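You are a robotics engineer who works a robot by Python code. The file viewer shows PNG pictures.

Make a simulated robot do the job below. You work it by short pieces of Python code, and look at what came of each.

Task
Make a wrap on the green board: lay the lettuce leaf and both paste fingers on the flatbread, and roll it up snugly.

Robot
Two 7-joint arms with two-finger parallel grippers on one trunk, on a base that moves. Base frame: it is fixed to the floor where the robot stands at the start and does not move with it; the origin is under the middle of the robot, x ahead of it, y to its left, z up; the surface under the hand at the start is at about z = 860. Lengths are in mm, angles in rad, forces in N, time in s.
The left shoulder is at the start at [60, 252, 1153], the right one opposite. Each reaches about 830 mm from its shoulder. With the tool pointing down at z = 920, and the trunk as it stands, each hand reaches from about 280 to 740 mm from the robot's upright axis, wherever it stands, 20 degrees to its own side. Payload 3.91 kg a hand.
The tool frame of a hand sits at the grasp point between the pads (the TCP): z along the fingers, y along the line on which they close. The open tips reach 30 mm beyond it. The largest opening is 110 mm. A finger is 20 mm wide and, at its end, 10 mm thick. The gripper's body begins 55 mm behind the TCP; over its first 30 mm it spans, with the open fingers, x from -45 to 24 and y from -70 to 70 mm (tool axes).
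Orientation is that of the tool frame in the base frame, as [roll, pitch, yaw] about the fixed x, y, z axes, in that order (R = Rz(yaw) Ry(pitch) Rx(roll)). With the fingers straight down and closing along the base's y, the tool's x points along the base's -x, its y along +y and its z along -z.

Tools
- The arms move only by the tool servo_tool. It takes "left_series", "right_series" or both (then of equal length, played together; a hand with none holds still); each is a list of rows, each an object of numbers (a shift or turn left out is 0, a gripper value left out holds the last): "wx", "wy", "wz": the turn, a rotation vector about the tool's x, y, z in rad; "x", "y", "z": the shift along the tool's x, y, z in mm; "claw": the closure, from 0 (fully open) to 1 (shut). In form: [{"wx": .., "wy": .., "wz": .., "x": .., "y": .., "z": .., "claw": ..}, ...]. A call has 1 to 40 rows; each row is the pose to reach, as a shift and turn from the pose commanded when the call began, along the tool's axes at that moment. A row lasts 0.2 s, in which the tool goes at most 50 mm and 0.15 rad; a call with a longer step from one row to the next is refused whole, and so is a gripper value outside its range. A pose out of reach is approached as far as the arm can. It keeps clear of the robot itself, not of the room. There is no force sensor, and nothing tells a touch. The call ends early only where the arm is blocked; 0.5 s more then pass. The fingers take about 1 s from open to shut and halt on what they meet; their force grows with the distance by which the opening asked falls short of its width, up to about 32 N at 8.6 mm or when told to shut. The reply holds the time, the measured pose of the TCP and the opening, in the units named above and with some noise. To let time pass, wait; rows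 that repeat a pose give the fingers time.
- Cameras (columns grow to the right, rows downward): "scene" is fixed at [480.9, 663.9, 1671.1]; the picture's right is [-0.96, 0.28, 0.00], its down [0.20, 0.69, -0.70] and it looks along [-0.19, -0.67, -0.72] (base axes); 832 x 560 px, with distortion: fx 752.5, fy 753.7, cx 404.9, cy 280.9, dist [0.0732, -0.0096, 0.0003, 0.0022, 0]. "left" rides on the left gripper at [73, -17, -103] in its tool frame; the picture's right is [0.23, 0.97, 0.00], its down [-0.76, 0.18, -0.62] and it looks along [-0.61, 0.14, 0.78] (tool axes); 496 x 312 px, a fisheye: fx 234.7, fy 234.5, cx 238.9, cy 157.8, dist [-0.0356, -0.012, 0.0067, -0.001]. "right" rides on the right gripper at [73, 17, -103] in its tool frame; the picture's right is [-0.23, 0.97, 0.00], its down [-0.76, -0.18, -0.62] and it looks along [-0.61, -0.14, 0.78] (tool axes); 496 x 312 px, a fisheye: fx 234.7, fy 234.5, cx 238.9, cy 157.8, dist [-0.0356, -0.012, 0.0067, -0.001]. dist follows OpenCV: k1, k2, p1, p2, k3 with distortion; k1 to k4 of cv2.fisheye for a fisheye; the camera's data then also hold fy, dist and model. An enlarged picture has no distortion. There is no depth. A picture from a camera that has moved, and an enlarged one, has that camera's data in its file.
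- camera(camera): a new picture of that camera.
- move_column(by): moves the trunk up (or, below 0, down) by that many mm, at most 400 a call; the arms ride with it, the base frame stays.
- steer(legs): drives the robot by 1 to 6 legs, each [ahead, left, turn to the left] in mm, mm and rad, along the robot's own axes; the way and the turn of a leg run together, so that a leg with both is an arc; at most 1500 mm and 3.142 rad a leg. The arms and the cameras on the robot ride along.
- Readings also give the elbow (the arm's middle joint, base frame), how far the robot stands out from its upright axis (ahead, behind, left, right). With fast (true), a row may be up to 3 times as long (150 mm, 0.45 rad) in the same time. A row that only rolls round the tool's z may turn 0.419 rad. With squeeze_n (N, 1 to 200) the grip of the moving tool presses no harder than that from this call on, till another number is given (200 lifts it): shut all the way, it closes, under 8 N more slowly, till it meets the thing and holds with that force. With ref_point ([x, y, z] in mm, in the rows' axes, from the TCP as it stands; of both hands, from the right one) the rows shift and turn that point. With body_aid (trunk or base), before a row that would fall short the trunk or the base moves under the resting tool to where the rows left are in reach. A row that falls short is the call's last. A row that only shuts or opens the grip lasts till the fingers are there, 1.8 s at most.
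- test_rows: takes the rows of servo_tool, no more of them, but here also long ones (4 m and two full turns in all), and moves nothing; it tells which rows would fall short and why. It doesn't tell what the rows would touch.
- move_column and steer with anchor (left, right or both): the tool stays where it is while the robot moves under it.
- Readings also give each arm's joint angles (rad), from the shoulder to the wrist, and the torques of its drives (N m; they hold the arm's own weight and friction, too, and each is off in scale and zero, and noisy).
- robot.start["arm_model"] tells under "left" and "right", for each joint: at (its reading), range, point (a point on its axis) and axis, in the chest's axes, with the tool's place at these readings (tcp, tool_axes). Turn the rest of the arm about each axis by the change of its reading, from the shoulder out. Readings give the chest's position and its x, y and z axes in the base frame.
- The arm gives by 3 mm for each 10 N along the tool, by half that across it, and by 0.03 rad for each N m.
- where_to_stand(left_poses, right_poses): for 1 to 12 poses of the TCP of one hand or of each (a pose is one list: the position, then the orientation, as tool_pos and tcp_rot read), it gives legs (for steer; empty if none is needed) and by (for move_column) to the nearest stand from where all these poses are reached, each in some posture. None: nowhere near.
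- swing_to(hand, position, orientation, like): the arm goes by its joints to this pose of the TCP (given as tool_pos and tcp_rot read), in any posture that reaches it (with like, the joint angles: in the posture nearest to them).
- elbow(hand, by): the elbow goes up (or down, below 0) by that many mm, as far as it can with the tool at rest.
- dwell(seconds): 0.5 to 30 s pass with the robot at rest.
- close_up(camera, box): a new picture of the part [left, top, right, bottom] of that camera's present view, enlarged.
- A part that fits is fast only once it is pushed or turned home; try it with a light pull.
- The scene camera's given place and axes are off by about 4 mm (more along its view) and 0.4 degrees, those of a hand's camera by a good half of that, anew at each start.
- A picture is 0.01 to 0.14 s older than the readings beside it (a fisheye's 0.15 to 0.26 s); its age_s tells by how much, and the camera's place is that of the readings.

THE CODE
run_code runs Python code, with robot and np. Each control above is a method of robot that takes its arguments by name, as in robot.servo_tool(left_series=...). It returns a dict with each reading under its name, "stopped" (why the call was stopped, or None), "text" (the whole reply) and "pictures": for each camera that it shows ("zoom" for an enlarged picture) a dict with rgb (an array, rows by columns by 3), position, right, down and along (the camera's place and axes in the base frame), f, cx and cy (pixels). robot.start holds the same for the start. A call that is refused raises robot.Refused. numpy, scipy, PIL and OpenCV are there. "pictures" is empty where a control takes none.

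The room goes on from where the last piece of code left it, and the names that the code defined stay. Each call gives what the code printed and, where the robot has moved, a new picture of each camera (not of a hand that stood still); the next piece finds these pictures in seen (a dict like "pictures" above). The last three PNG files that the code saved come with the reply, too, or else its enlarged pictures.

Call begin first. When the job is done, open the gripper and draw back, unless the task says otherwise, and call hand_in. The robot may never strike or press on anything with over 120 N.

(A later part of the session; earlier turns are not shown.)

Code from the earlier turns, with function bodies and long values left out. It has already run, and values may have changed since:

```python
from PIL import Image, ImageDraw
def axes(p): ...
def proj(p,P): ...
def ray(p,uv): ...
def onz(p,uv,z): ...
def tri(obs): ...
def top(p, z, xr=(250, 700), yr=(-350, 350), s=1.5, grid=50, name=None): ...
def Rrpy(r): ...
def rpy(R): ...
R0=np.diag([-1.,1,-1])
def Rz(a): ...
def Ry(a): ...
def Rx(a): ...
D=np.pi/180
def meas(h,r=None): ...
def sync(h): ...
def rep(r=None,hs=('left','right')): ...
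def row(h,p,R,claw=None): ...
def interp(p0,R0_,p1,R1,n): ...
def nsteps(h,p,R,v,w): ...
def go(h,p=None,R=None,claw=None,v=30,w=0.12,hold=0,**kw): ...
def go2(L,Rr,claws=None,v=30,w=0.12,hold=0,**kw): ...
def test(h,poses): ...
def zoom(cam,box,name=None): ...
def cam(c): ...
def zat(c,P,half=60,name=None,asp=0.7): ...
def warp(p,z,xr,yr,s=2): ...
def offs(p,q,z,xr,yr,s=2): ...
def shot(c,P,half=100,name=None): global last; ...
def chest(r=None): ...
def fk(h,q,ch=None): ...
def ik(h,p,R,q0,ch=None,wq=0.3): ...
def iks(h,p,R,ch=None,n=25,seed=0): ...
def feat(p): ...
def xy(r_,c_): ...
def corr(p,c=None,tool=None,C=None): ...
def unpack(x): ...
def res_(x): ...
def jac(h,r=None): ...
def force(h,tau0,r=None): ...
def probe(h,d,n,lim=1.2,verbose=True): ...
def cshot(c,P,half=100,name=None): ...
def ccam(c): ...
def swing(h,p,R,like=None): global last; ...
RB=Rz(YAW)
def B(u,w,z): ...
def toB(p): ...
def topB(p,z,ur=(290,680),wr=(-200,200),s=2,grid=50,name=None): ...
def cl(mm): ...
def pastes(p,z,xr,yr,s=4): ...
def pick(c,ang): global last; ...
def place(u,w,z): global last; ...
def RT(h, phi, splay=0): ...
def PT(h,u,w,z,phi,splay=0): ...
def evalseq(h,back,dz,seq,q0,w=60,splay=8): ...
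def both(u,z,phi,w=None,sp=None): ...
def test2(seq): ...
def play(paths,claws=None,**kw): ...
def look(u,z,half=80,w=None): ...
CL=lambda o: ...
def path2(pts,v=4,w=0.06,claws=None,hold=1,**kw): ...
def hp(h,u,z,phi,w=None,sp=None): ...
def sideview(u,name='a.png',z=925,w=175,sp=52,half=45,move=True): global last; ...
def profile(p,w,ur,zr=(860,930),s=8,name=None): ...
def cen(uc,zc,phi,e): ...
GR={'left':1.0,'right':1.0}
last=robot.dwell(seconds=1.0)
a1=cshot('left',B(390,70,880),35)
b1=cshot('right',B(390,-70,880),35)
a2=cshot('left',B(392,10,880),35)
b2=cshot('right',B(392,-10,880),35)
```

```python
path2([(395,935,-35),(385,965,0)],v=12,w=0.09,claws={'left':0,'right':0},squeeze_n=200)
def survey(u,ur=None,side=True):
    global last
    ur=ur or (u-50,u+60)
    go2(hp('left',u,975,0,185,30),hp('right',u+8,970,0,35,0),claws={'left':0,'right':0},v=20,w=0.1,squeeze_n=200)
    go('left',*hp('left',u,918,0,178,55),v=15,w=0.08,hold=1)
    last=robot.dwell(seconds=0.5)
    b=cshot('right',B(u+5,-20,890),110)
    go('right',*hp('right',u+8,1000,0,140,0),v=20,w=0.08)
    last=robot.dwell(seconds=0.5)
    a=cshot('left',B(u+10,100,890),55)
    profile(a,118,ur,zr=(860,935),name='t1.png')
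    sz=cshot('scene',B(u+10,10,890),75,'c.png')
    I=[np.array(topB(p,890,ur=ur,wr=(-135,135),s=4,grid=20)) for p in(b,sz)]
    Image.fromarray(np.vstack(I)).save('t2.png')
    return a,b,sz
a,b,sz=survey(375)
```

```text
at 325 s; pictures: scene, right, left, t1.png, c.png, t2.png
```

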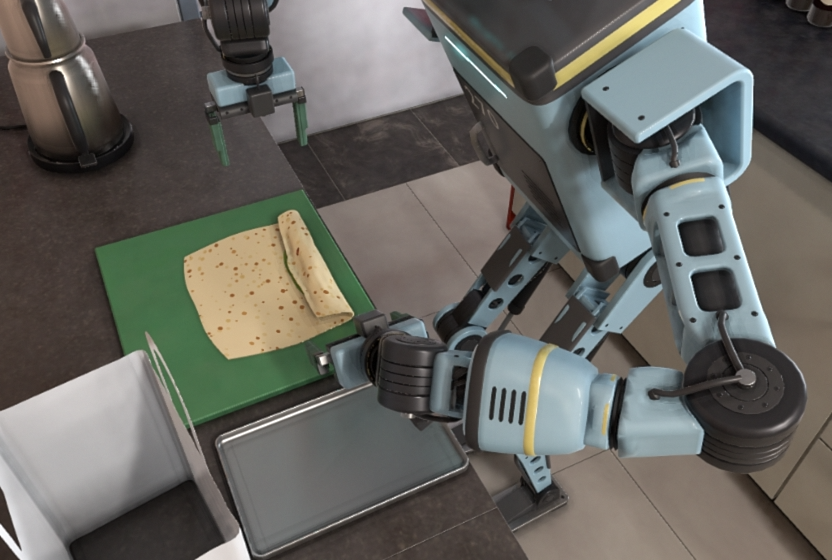

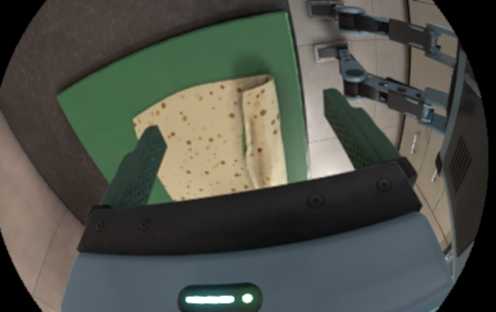

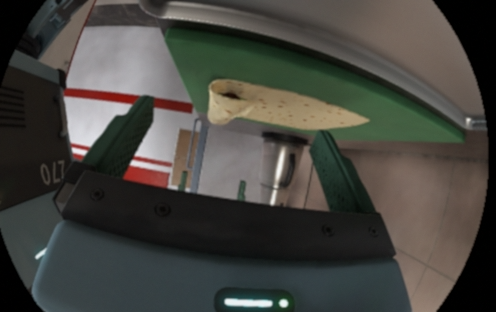

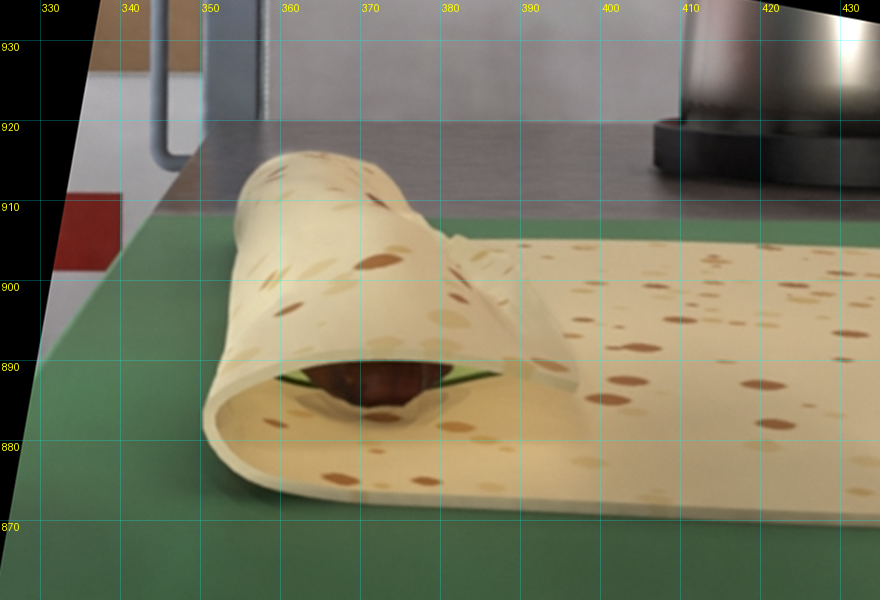

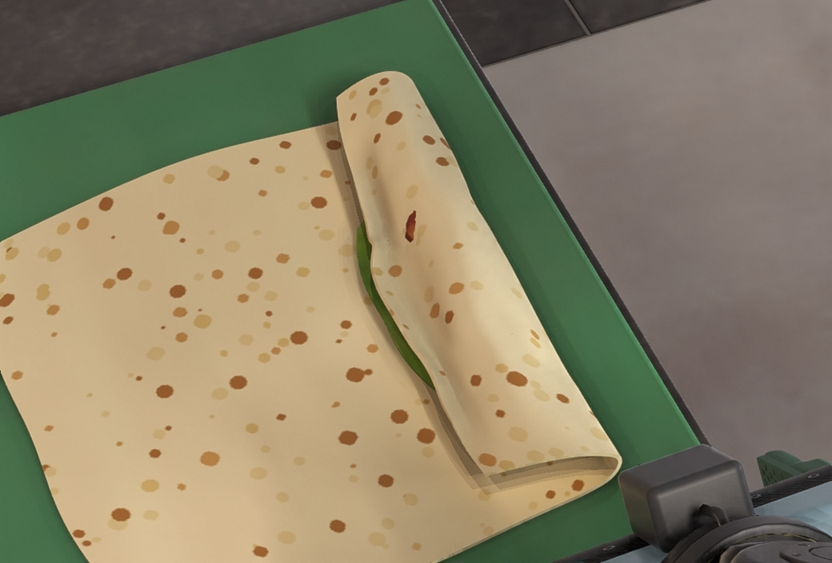

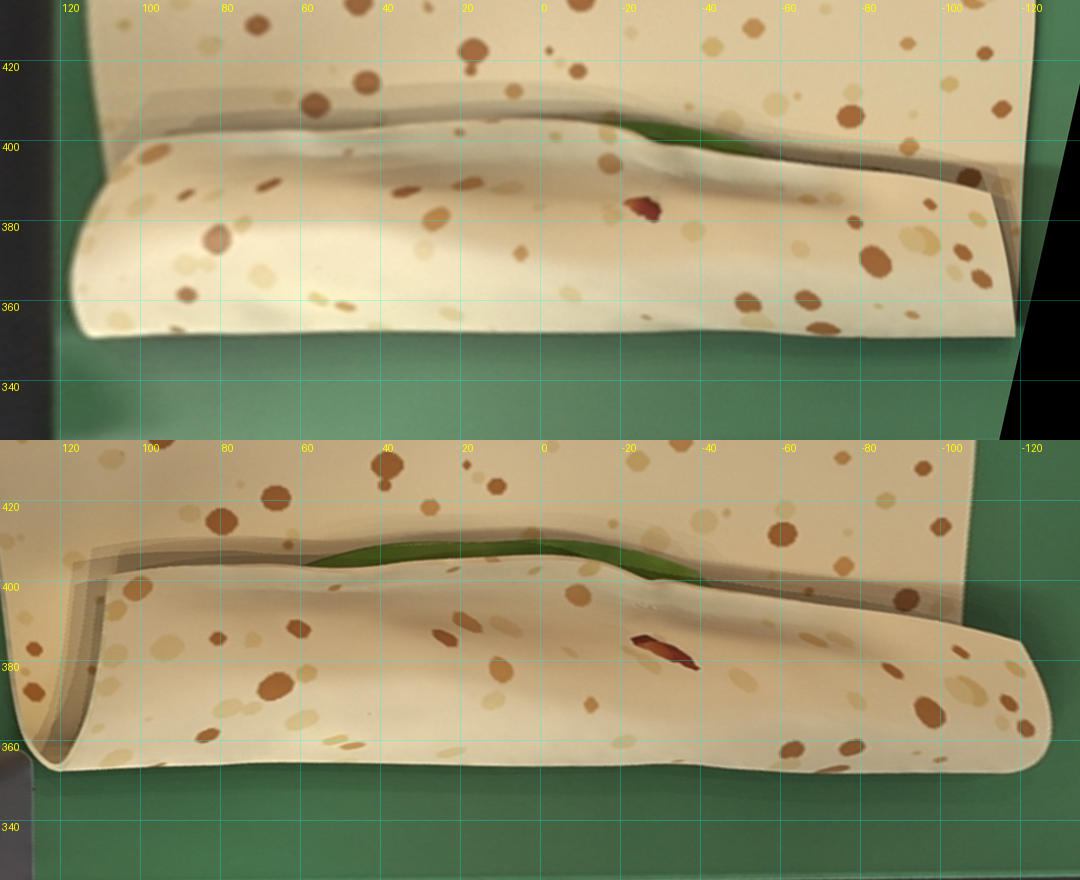

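```python
def RW(phi): return RB@Ry(-phi*D)@Rz(np.pi)@R0   # closing along w, camera on the far/top side
def PW(u,z,phi,w=0):
    R=RW(phi); return B(u,w,z)-30*R[:,2],R
print(test('right',[PW(363,960,0),PW(363,898,0),PW(395,898,0)]))
go('right',*PW(363,975,0,-40),claw=cl(84),w=0.14)
go('right',*PW(363,930,0),v=15)
go('right',*PW(363,907,0),v=6,hold=1)
rep(hs=['right'])
probe('right',(0,0,-1),12,lim=1.9)
a=cshot('left',B(380,100,890),50)
profile(a,118,(335,435),zr=(860,935),name='t1.png')
b=cshot('right',B(385,0,890),130,'b.png')
```

```text
every row is in reach
right pos [ 393.5 -151.4  937.3] err [0.7 1.1 0.3] rerr [0.004 0.003 0.001] open 83.5 q [ 2.11  0.24 -1.72  1.85  1.62 -1.42 -1.55]
[ 392.8 -152.5  936. ] [ 392.6 -153.2  934.7] 1.6 [-0.1 -2.1  0.3]
[ 392.8 -152.5  935. ] [ 392.6 -151.9  934.7] 0.6 [-0.  -2.5 -0.7]
[ 392.8 -152.5  934. ] [ 393.3 -152.9  933.3] 1.0 [ 0.  -2.  -0.9]
[ 392.8 -152.5  933. ] [ 393.5 -152.6  933. ] 0.3 [-0.2 -0.6 -1.5]
[ 392.8 -152.5  932. ] [ 394.3 -152.5  932.5] -0.2 [ 1.  -2.1 -1.1]
[ 392.8 -152.5  931. ] [ 393.6 -151.9  931.1] 0.2 [ 0.7 -1.9 -0. ]
[ 392.8 -152.5  930. ] [ 393.  -152.4  929.7] 0.6 [-0.2 -2.1 -0.7]
[ 392.8 -152.5  929. ] [ 393.5 -151.8  928.3] 1.0 [-0.2 -1.9  0.1]
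[ 392.8 -152.5  928. ] [ 393.6 -153.8  928.3] 0.0 [ 0.6 -0.3 -0.9]
[ 392.8 -152.5  927. ] [ 393.5 -153.7  927.9] -0.6 [-0.5 -2.   0.6]
[ 392.8 -152.5  926. ] [ 394.3 -151.6  927.3] -1.0 [-0.  -2.9  3.2]
[ 392.8 -152.5  925. ] [ 394.2 -151.5  927. ] -1.7 [ 0.1 -2.4  3.8]
at 336 s; pictures: scene, right, t1.png, b.png
```

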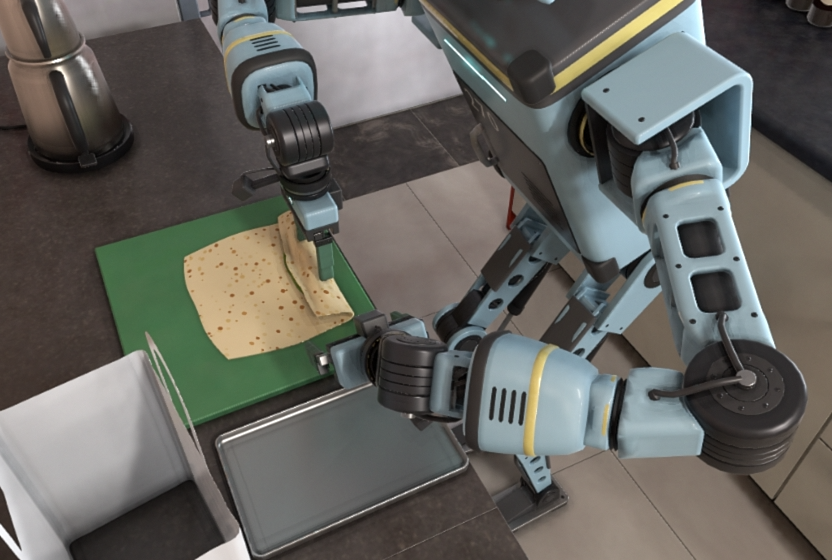

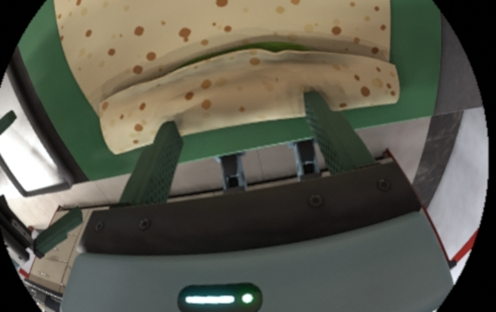

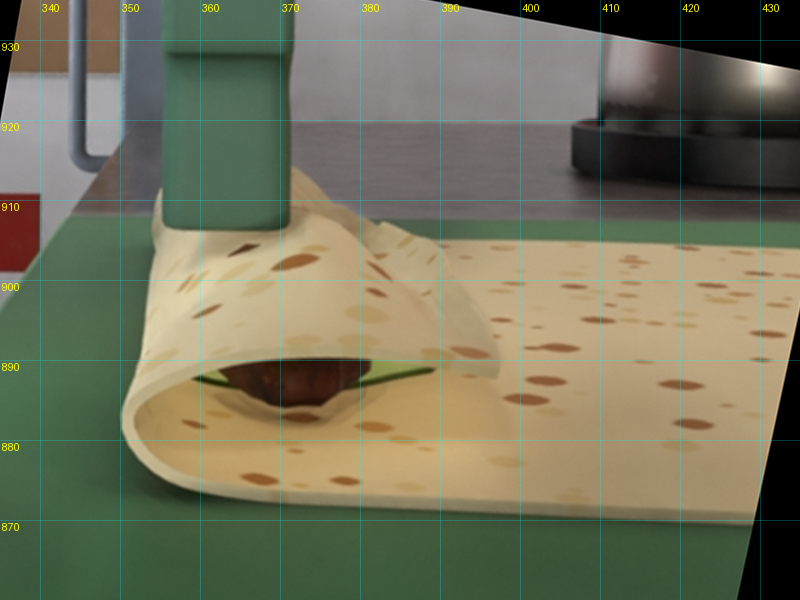

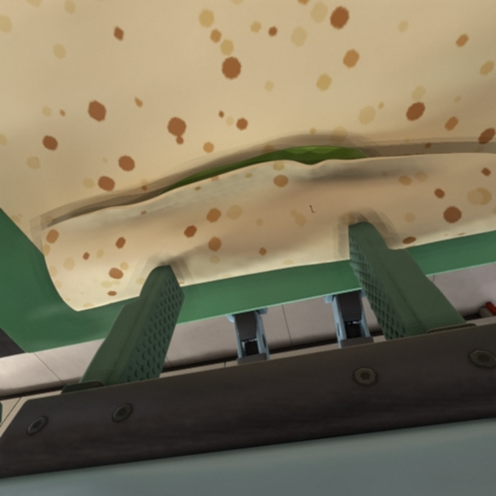

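```python
def tipB(h):
    p,R=meas(h); return toB(p+30*R[:,2])
def strip(ims,name,cols=3):
    ims=[np.array(i) for i in ims]
    while len(ims)%cols: ims.append(np.zeros_like(ims[0]))
    Image.fromarray(np.vstack([np.hstack(ims[i:i+cols]) for i in range(0,len(ims),cols)])).save(name)
u=363;zc=895.7;ims=[];im2=[]
for i in range(8):
    u+=4
    go('right',*PW(u,zc,0),v=4)
    t=tipB('right');e=t[2]-zc
    print(u,round(zc,1),t.round(1),round(e,1))
    zc=zc+np.clip(e-1.3,-1.0,1.5)
    if i%2==1:
        a=cshot('left',B(385,100,890),50);ims.append(profile(a,118,(345,430),zr=(865,920),s=6))
        im2.append(cshot('right',B(400,0,885),130)['rgb'])
strip(ims,'t1.png',2);strip(im2,'t2.png',2)
```

```text
367 895.7 [3.675e+02 3.000e-01 8.984e+02] 2.7
371 897.1 [3.707e+02 1.000e-01 8.966e+02] -0.5
375 896.1 [3.748e+02 3.000e-01 8.975e+02] 1.4
379 896.2 [3.804e+02 6.000e-01 8.966e+02] 0.4
383 895.3 [3.828e+02 1.000e-01 8.975e+02] 2.2
387 896.2 [ 3.869e+02 -3.000e-01  8.977e+02] 1.5
391 896.4 [ 3.922e+02 -1.000e-01  8.966e+02] 0.2
395 895.4 [ 3.955e+02 -7.000e-01  8.966e+02] 1.2
at 342 s; pictures: scene, right, t1.png, t2.png
```

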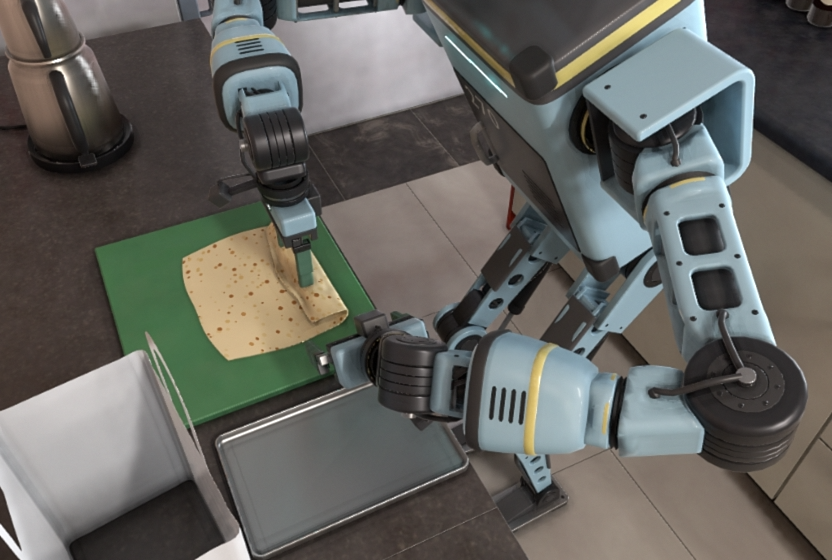

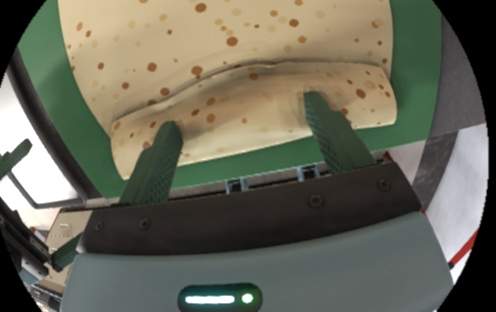

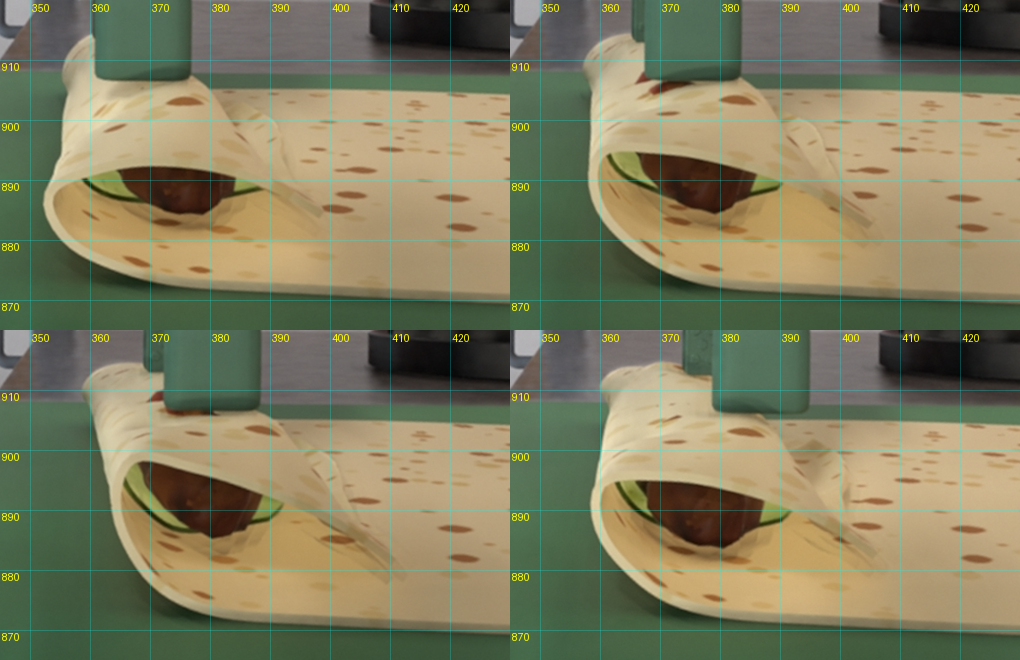

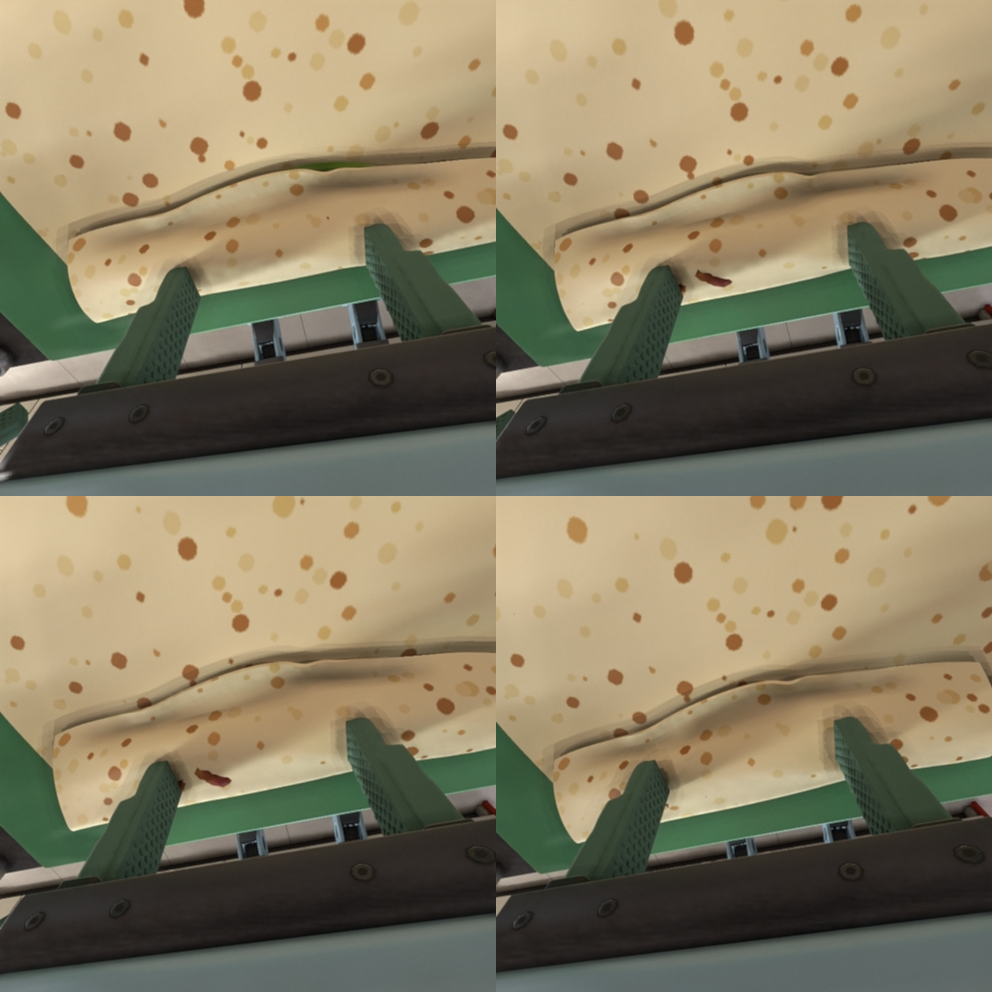

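```python
go('right',*PW(395,925,0),v=6)
last=robot.dwell(seconds=0.7)
a=cshot('left',B(385,100,890),50);profile(a,118,(340,440),zr=(862,925),s=8,name='t1.png')
go('right',*PW(370,975,0),v=15,claw=0,hold=2)
last=robot.dwell(seconds=0.5)
b=cshot('right',B(395,0,885),140,'b.png')
sz=cshot('scene',B(395,10,890),75,'c.png')
I=[np.array(topB(p,890,ur=(340,450),wr=(-135,135),s=4,grid=20)) for p in(b,sz)]
Image.fromarray(np.vstack(I)).save('t2.png');Image.open('t1.png').save('t1.png')
```

```text
at 346 s; pictures: scene, right, c.png, t2.png, t1.png
```

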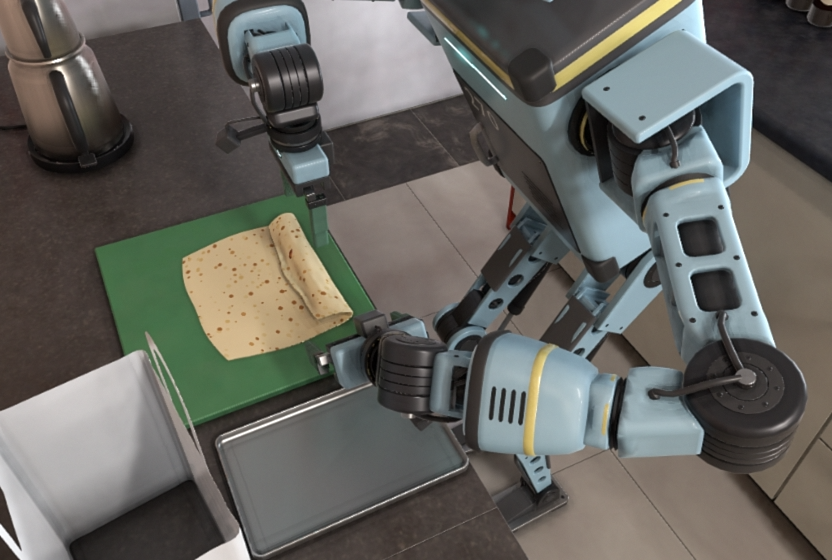

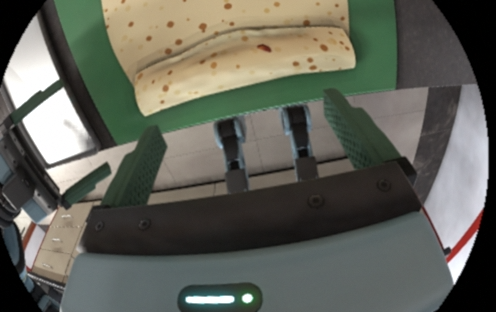

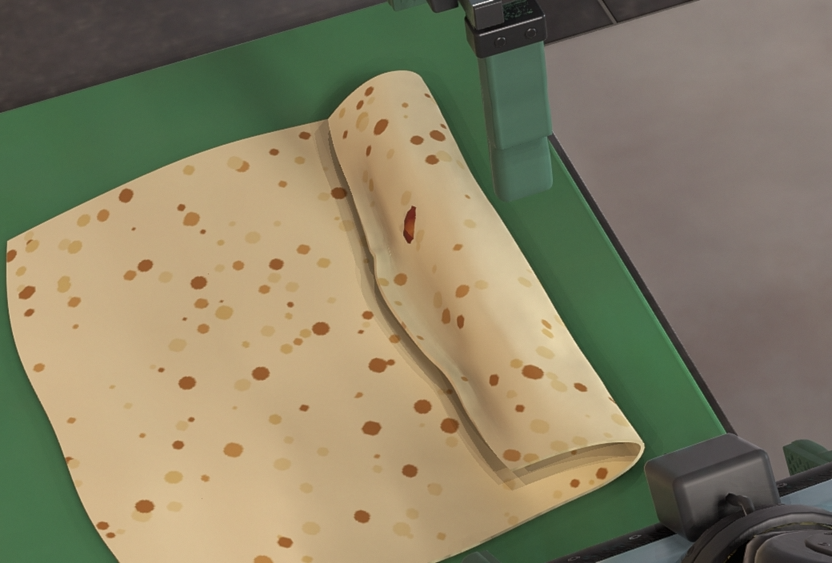

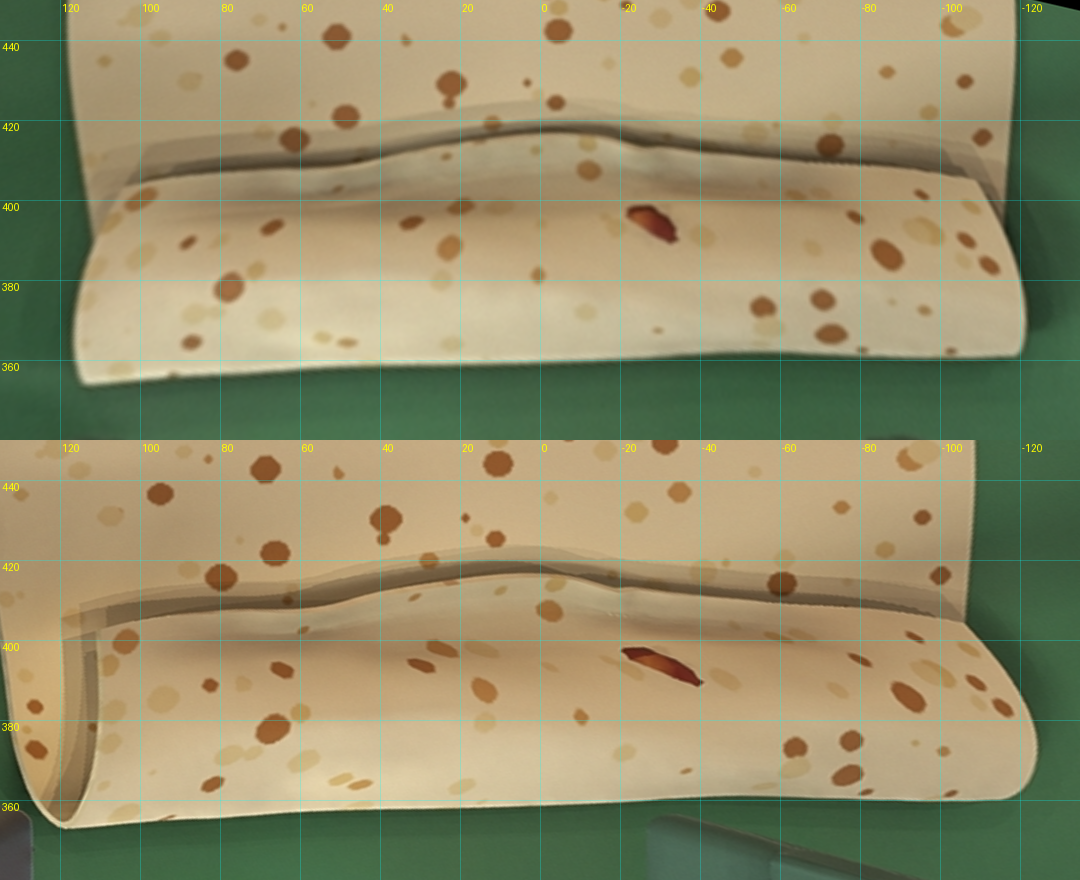

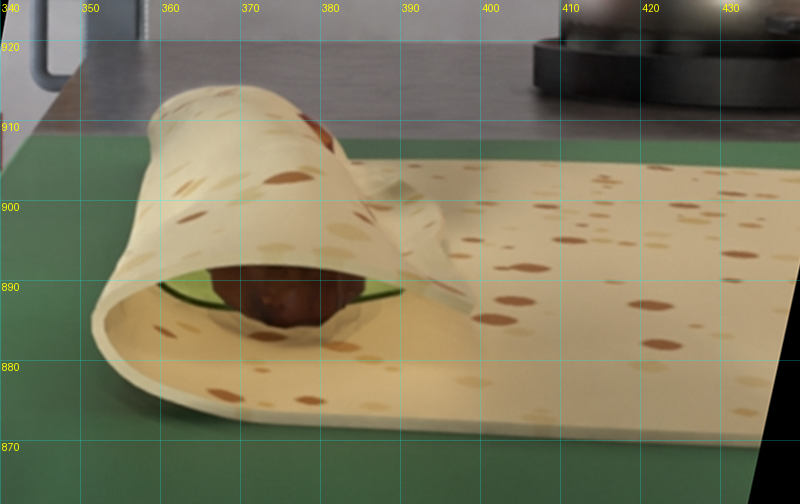

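```python
go('right',*PW(371,915,0),claw=cl(84),v=15,hold=1)
go('right',*PW(371,900,0),v=5)
go('right',*PW(371,896,0),v=2,hold=1)
print(tipB('right').round(1))
u=371;zc=895.8;ims=[];im2=[]
for i in range(7):
    u+=4
    go('right',*PW(u,zc,0),v=4)
    t=tipB('right');e=t[2]-zc
    print(u,round(zc,1),np.round(t,1).tolist(),round(e,1))
    zc=zc+np.clip(0.5*(e-1.3),-0.6,1.2)
    if i in(1,4,6):
        a=cshot('left',B(390,100,890),50);ims.append(profile(a,118,(350,435),zr=(865,920),s=6))
        im2.append(cshot('right',B(405,0,885),130)['rgb'])
go('right',*PW(u,915,0),v=5)
last=robot.dwell(seconds=0.7)
a=cshot('left',B(390,100,890),50);ims.append(profile(a,118,(350,435),zr=(865,920),s=6))
im2.append(cshot('right',B(405,0,885),130)['rgb'])
strip(ims,'t1.png',2);strip(im2,'t2.png',2)
```

```text
[ 3.706e+02 -7.000e-01  8.972e+02]
375 895.8 [376.2, 0.2, 897.4] 1.6
379 896.0 [378.0, 1.0, 897.5] 1.6
383 896.1 [383.6, 0.7, 897.3] 1.2
387 896.0 [388.3, 0.5, 897.8] 1.8
391 896.3 [391.4, 0.2, 897.5] 1.2
395 896.2 [394.3, 0.3, 898.1] 1.9
399 896.5 [397.5, 1.8, 898.9] 2.4
at 358 s; pictures: scene, right, t1.png, t2.png
```

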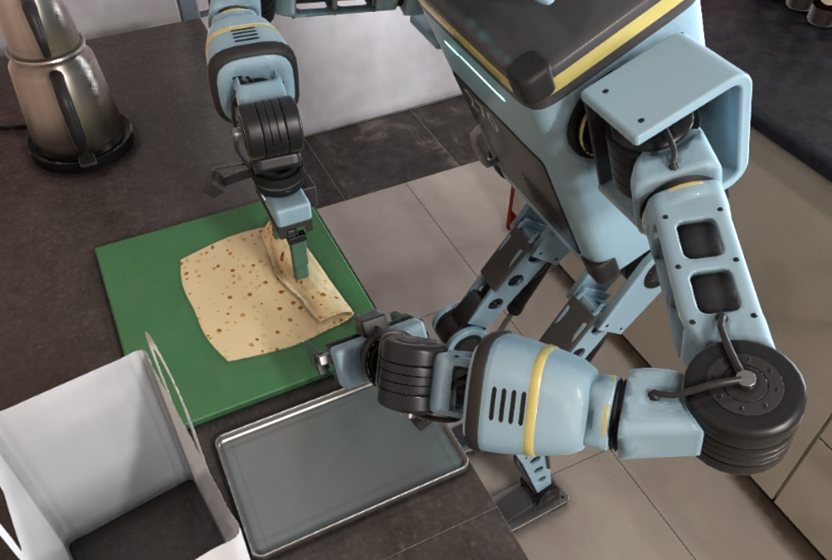

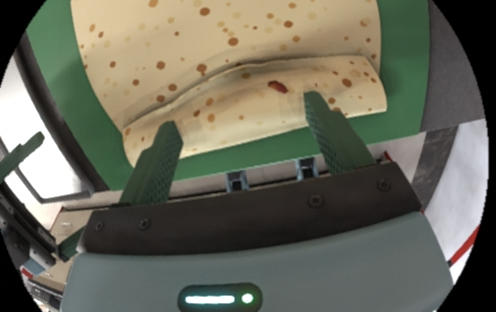

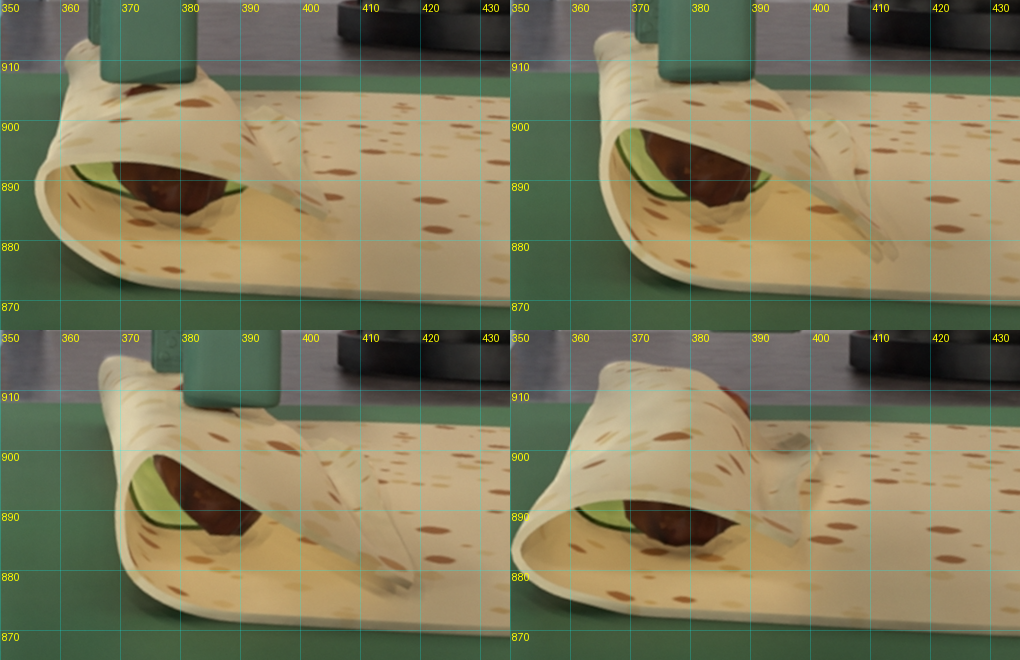

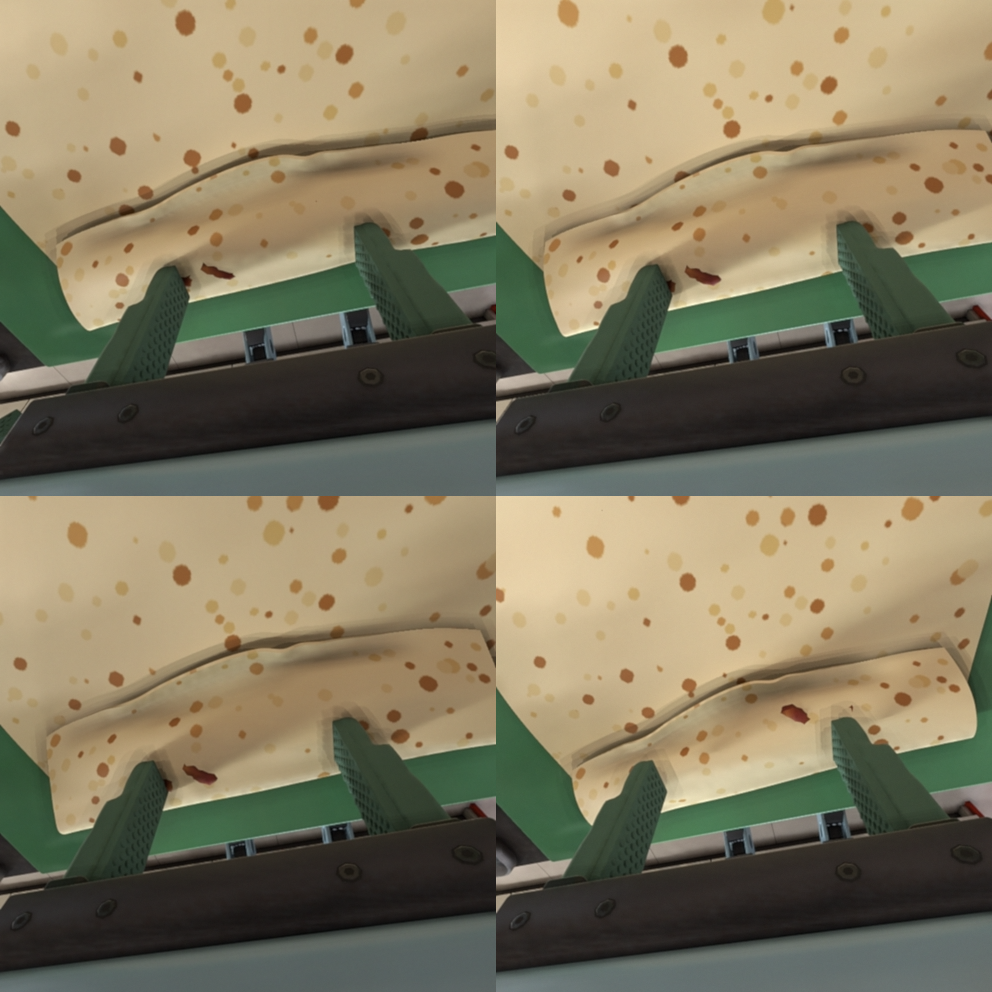

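```python
go('right',*PW(372,975,0),v=15,claw=0,hold=2)
last=robot.dwell(seconds=0.5)
b=cshot('right',B(395,0,885),140,'b.png')
sz=cshot('scene',B(440,10,880),130,'c.png')
I=[np.array(topB(b,890,ur=(335,450),wr=(-140,140),s=3.5,grid=20)),np.array(topB(sz,874,ur=(335,580),wr=(-140,140),s=3.5,grid=20))]
Image.fromarray(np.vstack(I)).save('t2.png')
```

```text
at 360 s; pictures: scene, right, b.png, c.png, t2.png
```

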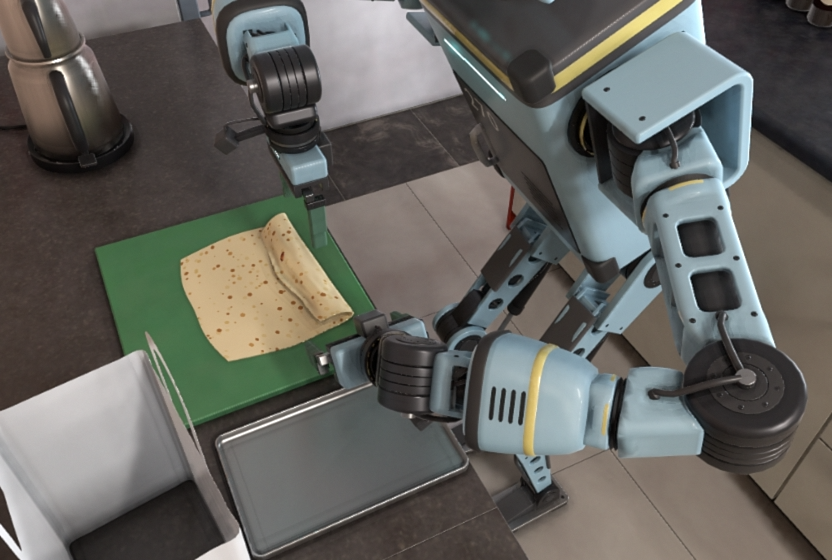

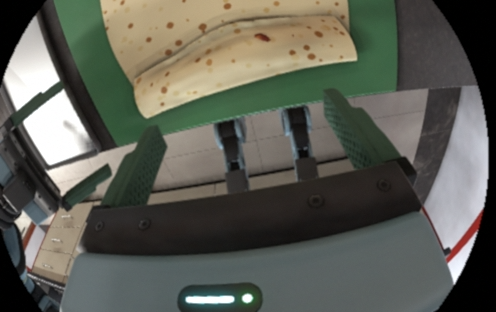

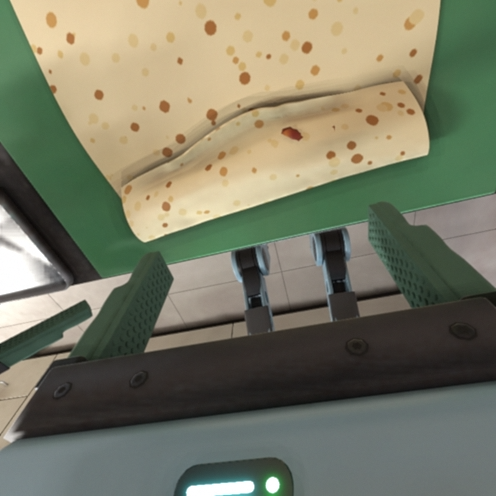

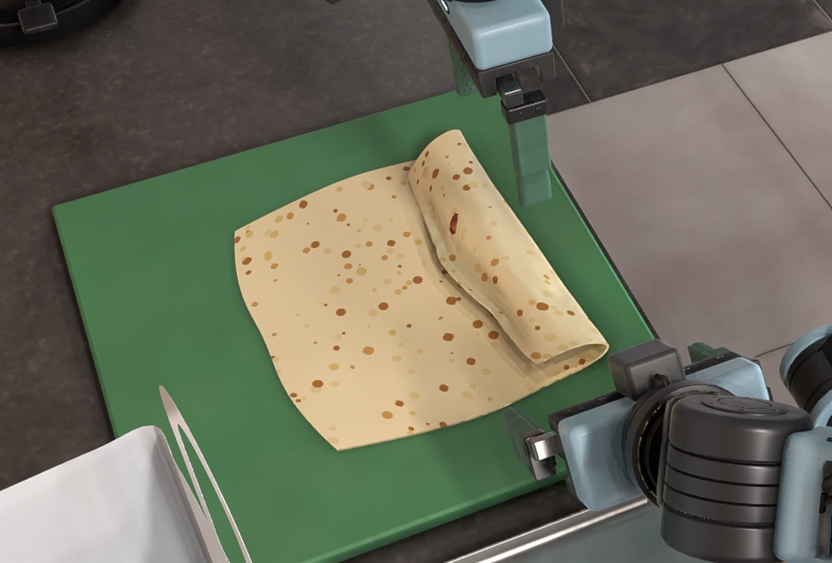

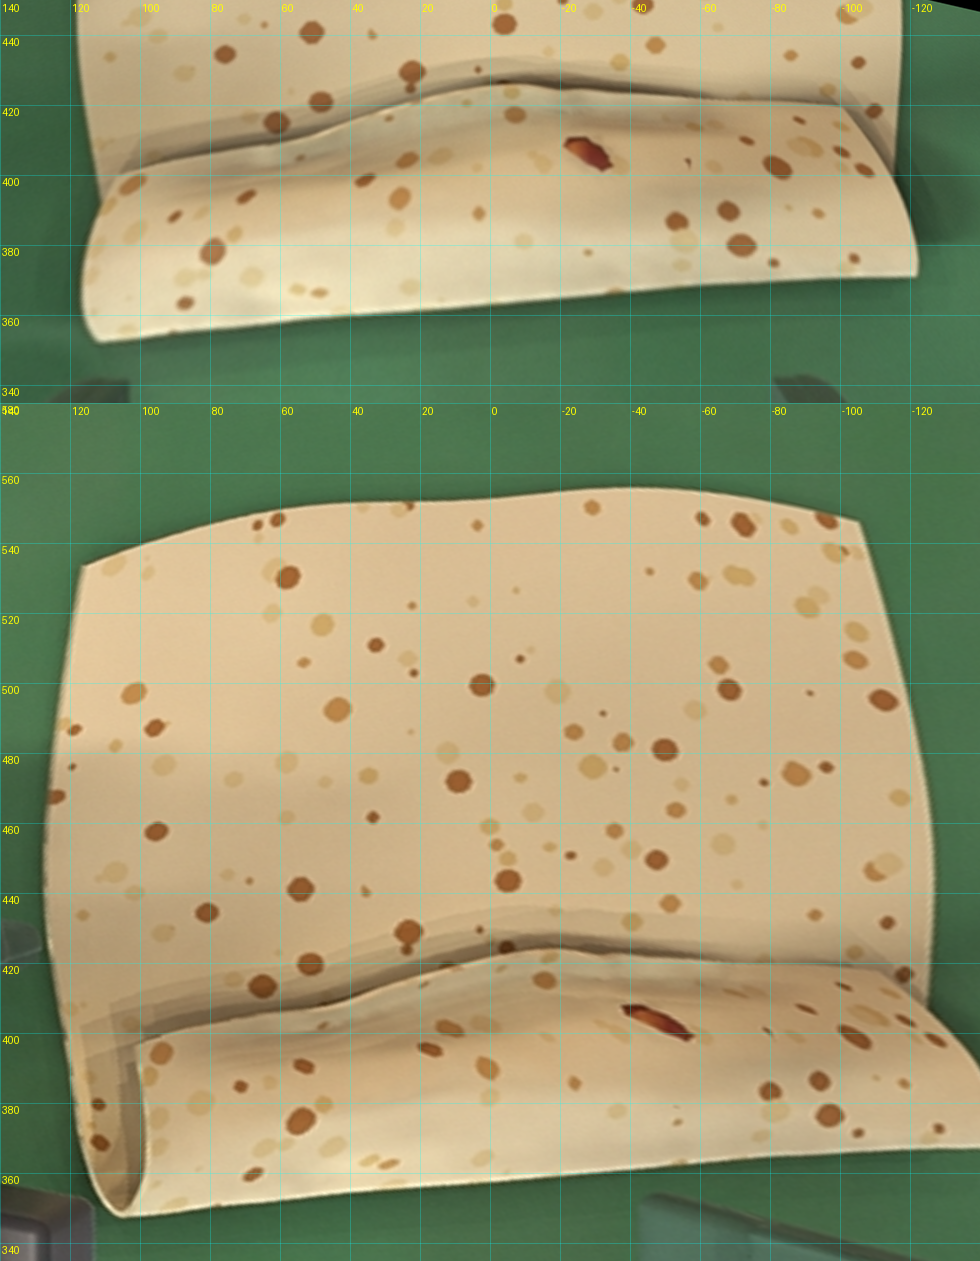

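```python
go('right',*PW(370,930,0,42),claw=1.0,v=15,hold=3,squeeze_n=20)
go('right',*PW(370,901,0,42),v=6)
go('right',*PW(370,896,0,42),v=2,hold=1)
print(tipB('right').round(1),last['right_opening'])
u=370;zc=896;ims=[];im2=[]
for i in range(9):
    u+=4
    go('right',*PW(u,zc,0,42),v=4)
    t=tipB('right');e=t[2]-zc
    print(u,round(zc,1),np.round(t,1).tolist(),round(e,1))
    zc=zc+np.clip(0.6*(e-1.1),-0.6,1.2)
    if i in(1,4,6,8):
        a=cshot('left',B(395,100,890),50);ims.append(profile(a,118,(350,435),zr=(865,920),s=6))
        im2.append(cshot('right',B(410,10,885),130)['rgb'])
strip(ims,'t1.png',2);strip(im2,'t2.png',2)
```

```text
[369.8  42.  896. ] 0.0
374 896 [373.8, 41.2, 896.3] 0.3
378 895.5 [376.1, 42.0, 897.3] 1.8
382 895.9 [383.0, 42.6, 896.9] 1.0
386 895.9 [385.2, 42.3, 897.4] 1.5
390 896.1 [390.4, 41.6, 896.9] 0.8
394 895.9 [393.2, 42.6, 897.7] 1.8
398 896.3 [397.8, 42.2, 898.3] 2.0
402 896.9 [401.1, 42.4, 900.7] 3.8
406 898.1 [406.2, 42.7, 899.8] 1.7
at 372 s; pictures: scene, right, t1.png, t2.png
```

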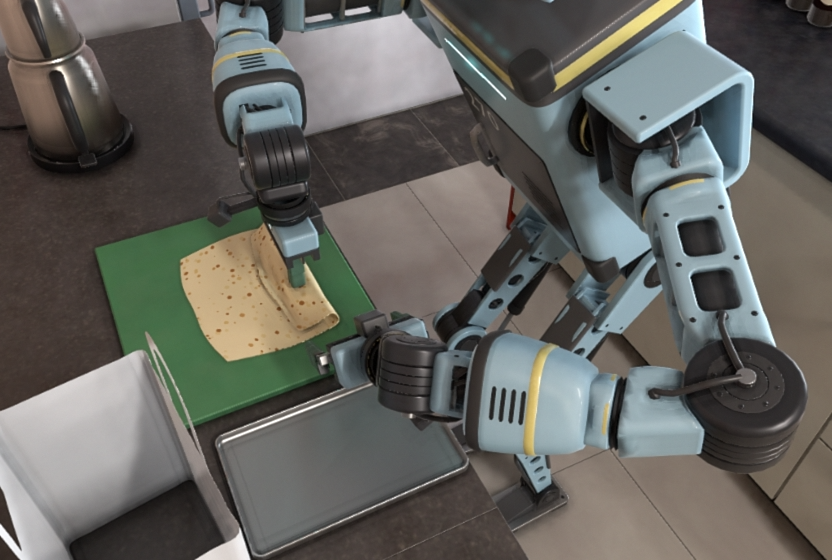

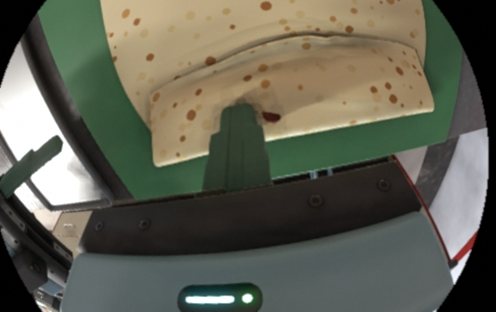

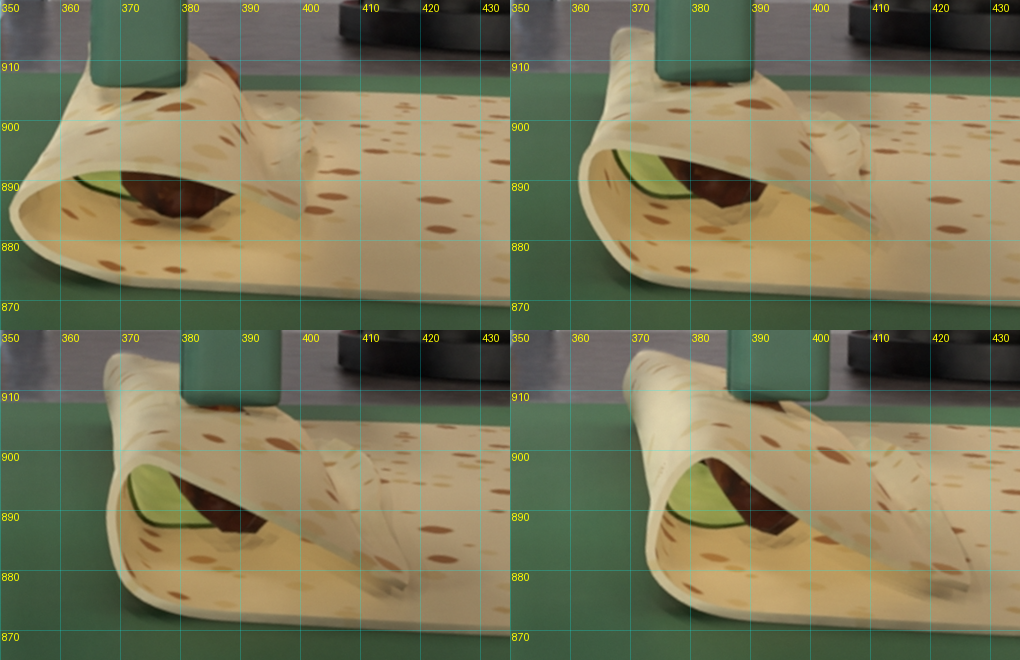

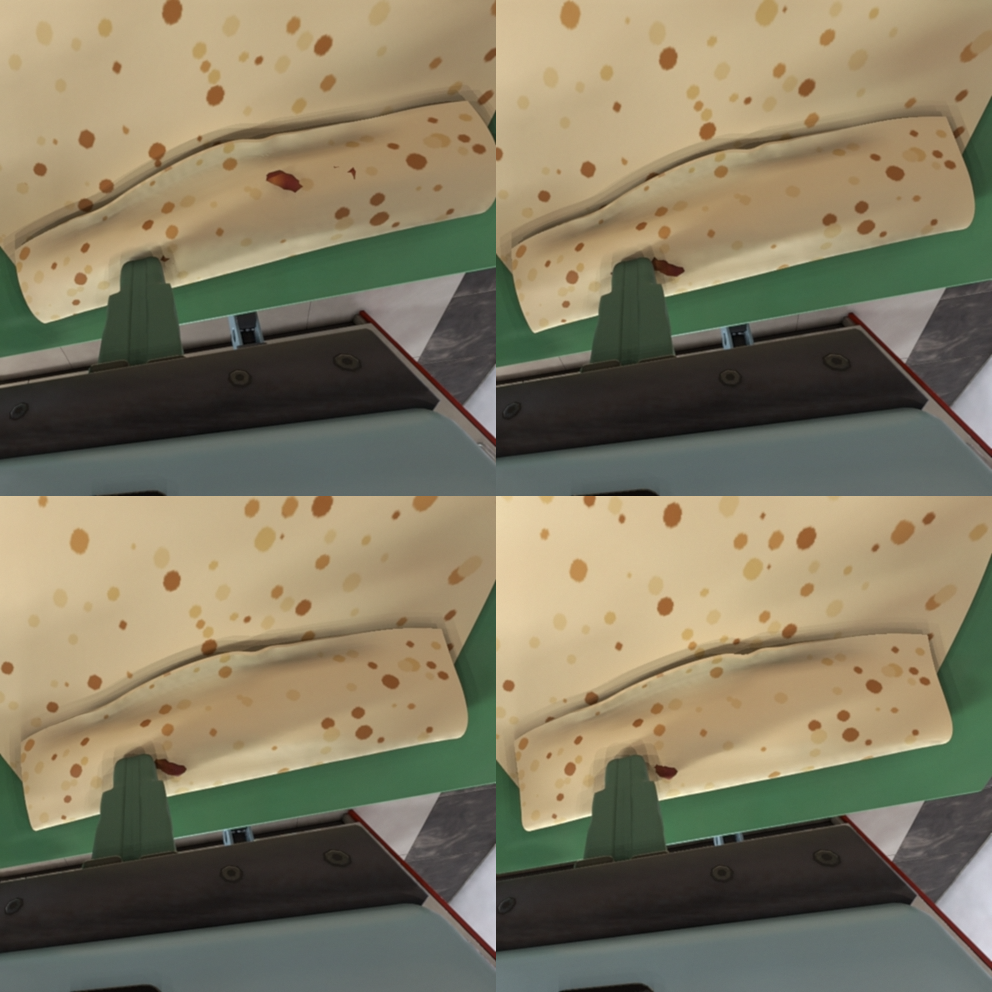

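```python
go('right',*PW(408,899,0,42),v=2)
print(tipB('right').round(1))
go('right',*PW(409,915,0,42),v=2.5)
last=robot.dwell(seconds=0.7)
a=cshot('left',B(395,100,890),50);profile(a,118,(340,440),zr=(862,925),s=8,name='t1.png')
go('right',*PW(380,975,0),v=15,claw=0,hold=3,squeeze_n=200)
last=robot.dwell(seconds=0.5)
b=cshot('right',B(400,0,885),140)
sz=cshot('scene',B(405,10,890),75,'c.png')
I=[np.array(topB(p,890,ur=(340,460),wr=(-135,135),s=4,grid=20)) for p in(b,sz)]
Image.fromarray(np.vstack(I)).save('t2.png')
```

```text
[408.9  41.3 901.2]
at 377 s; pictures: scene, right, t1.png, c.png, t2.png
```

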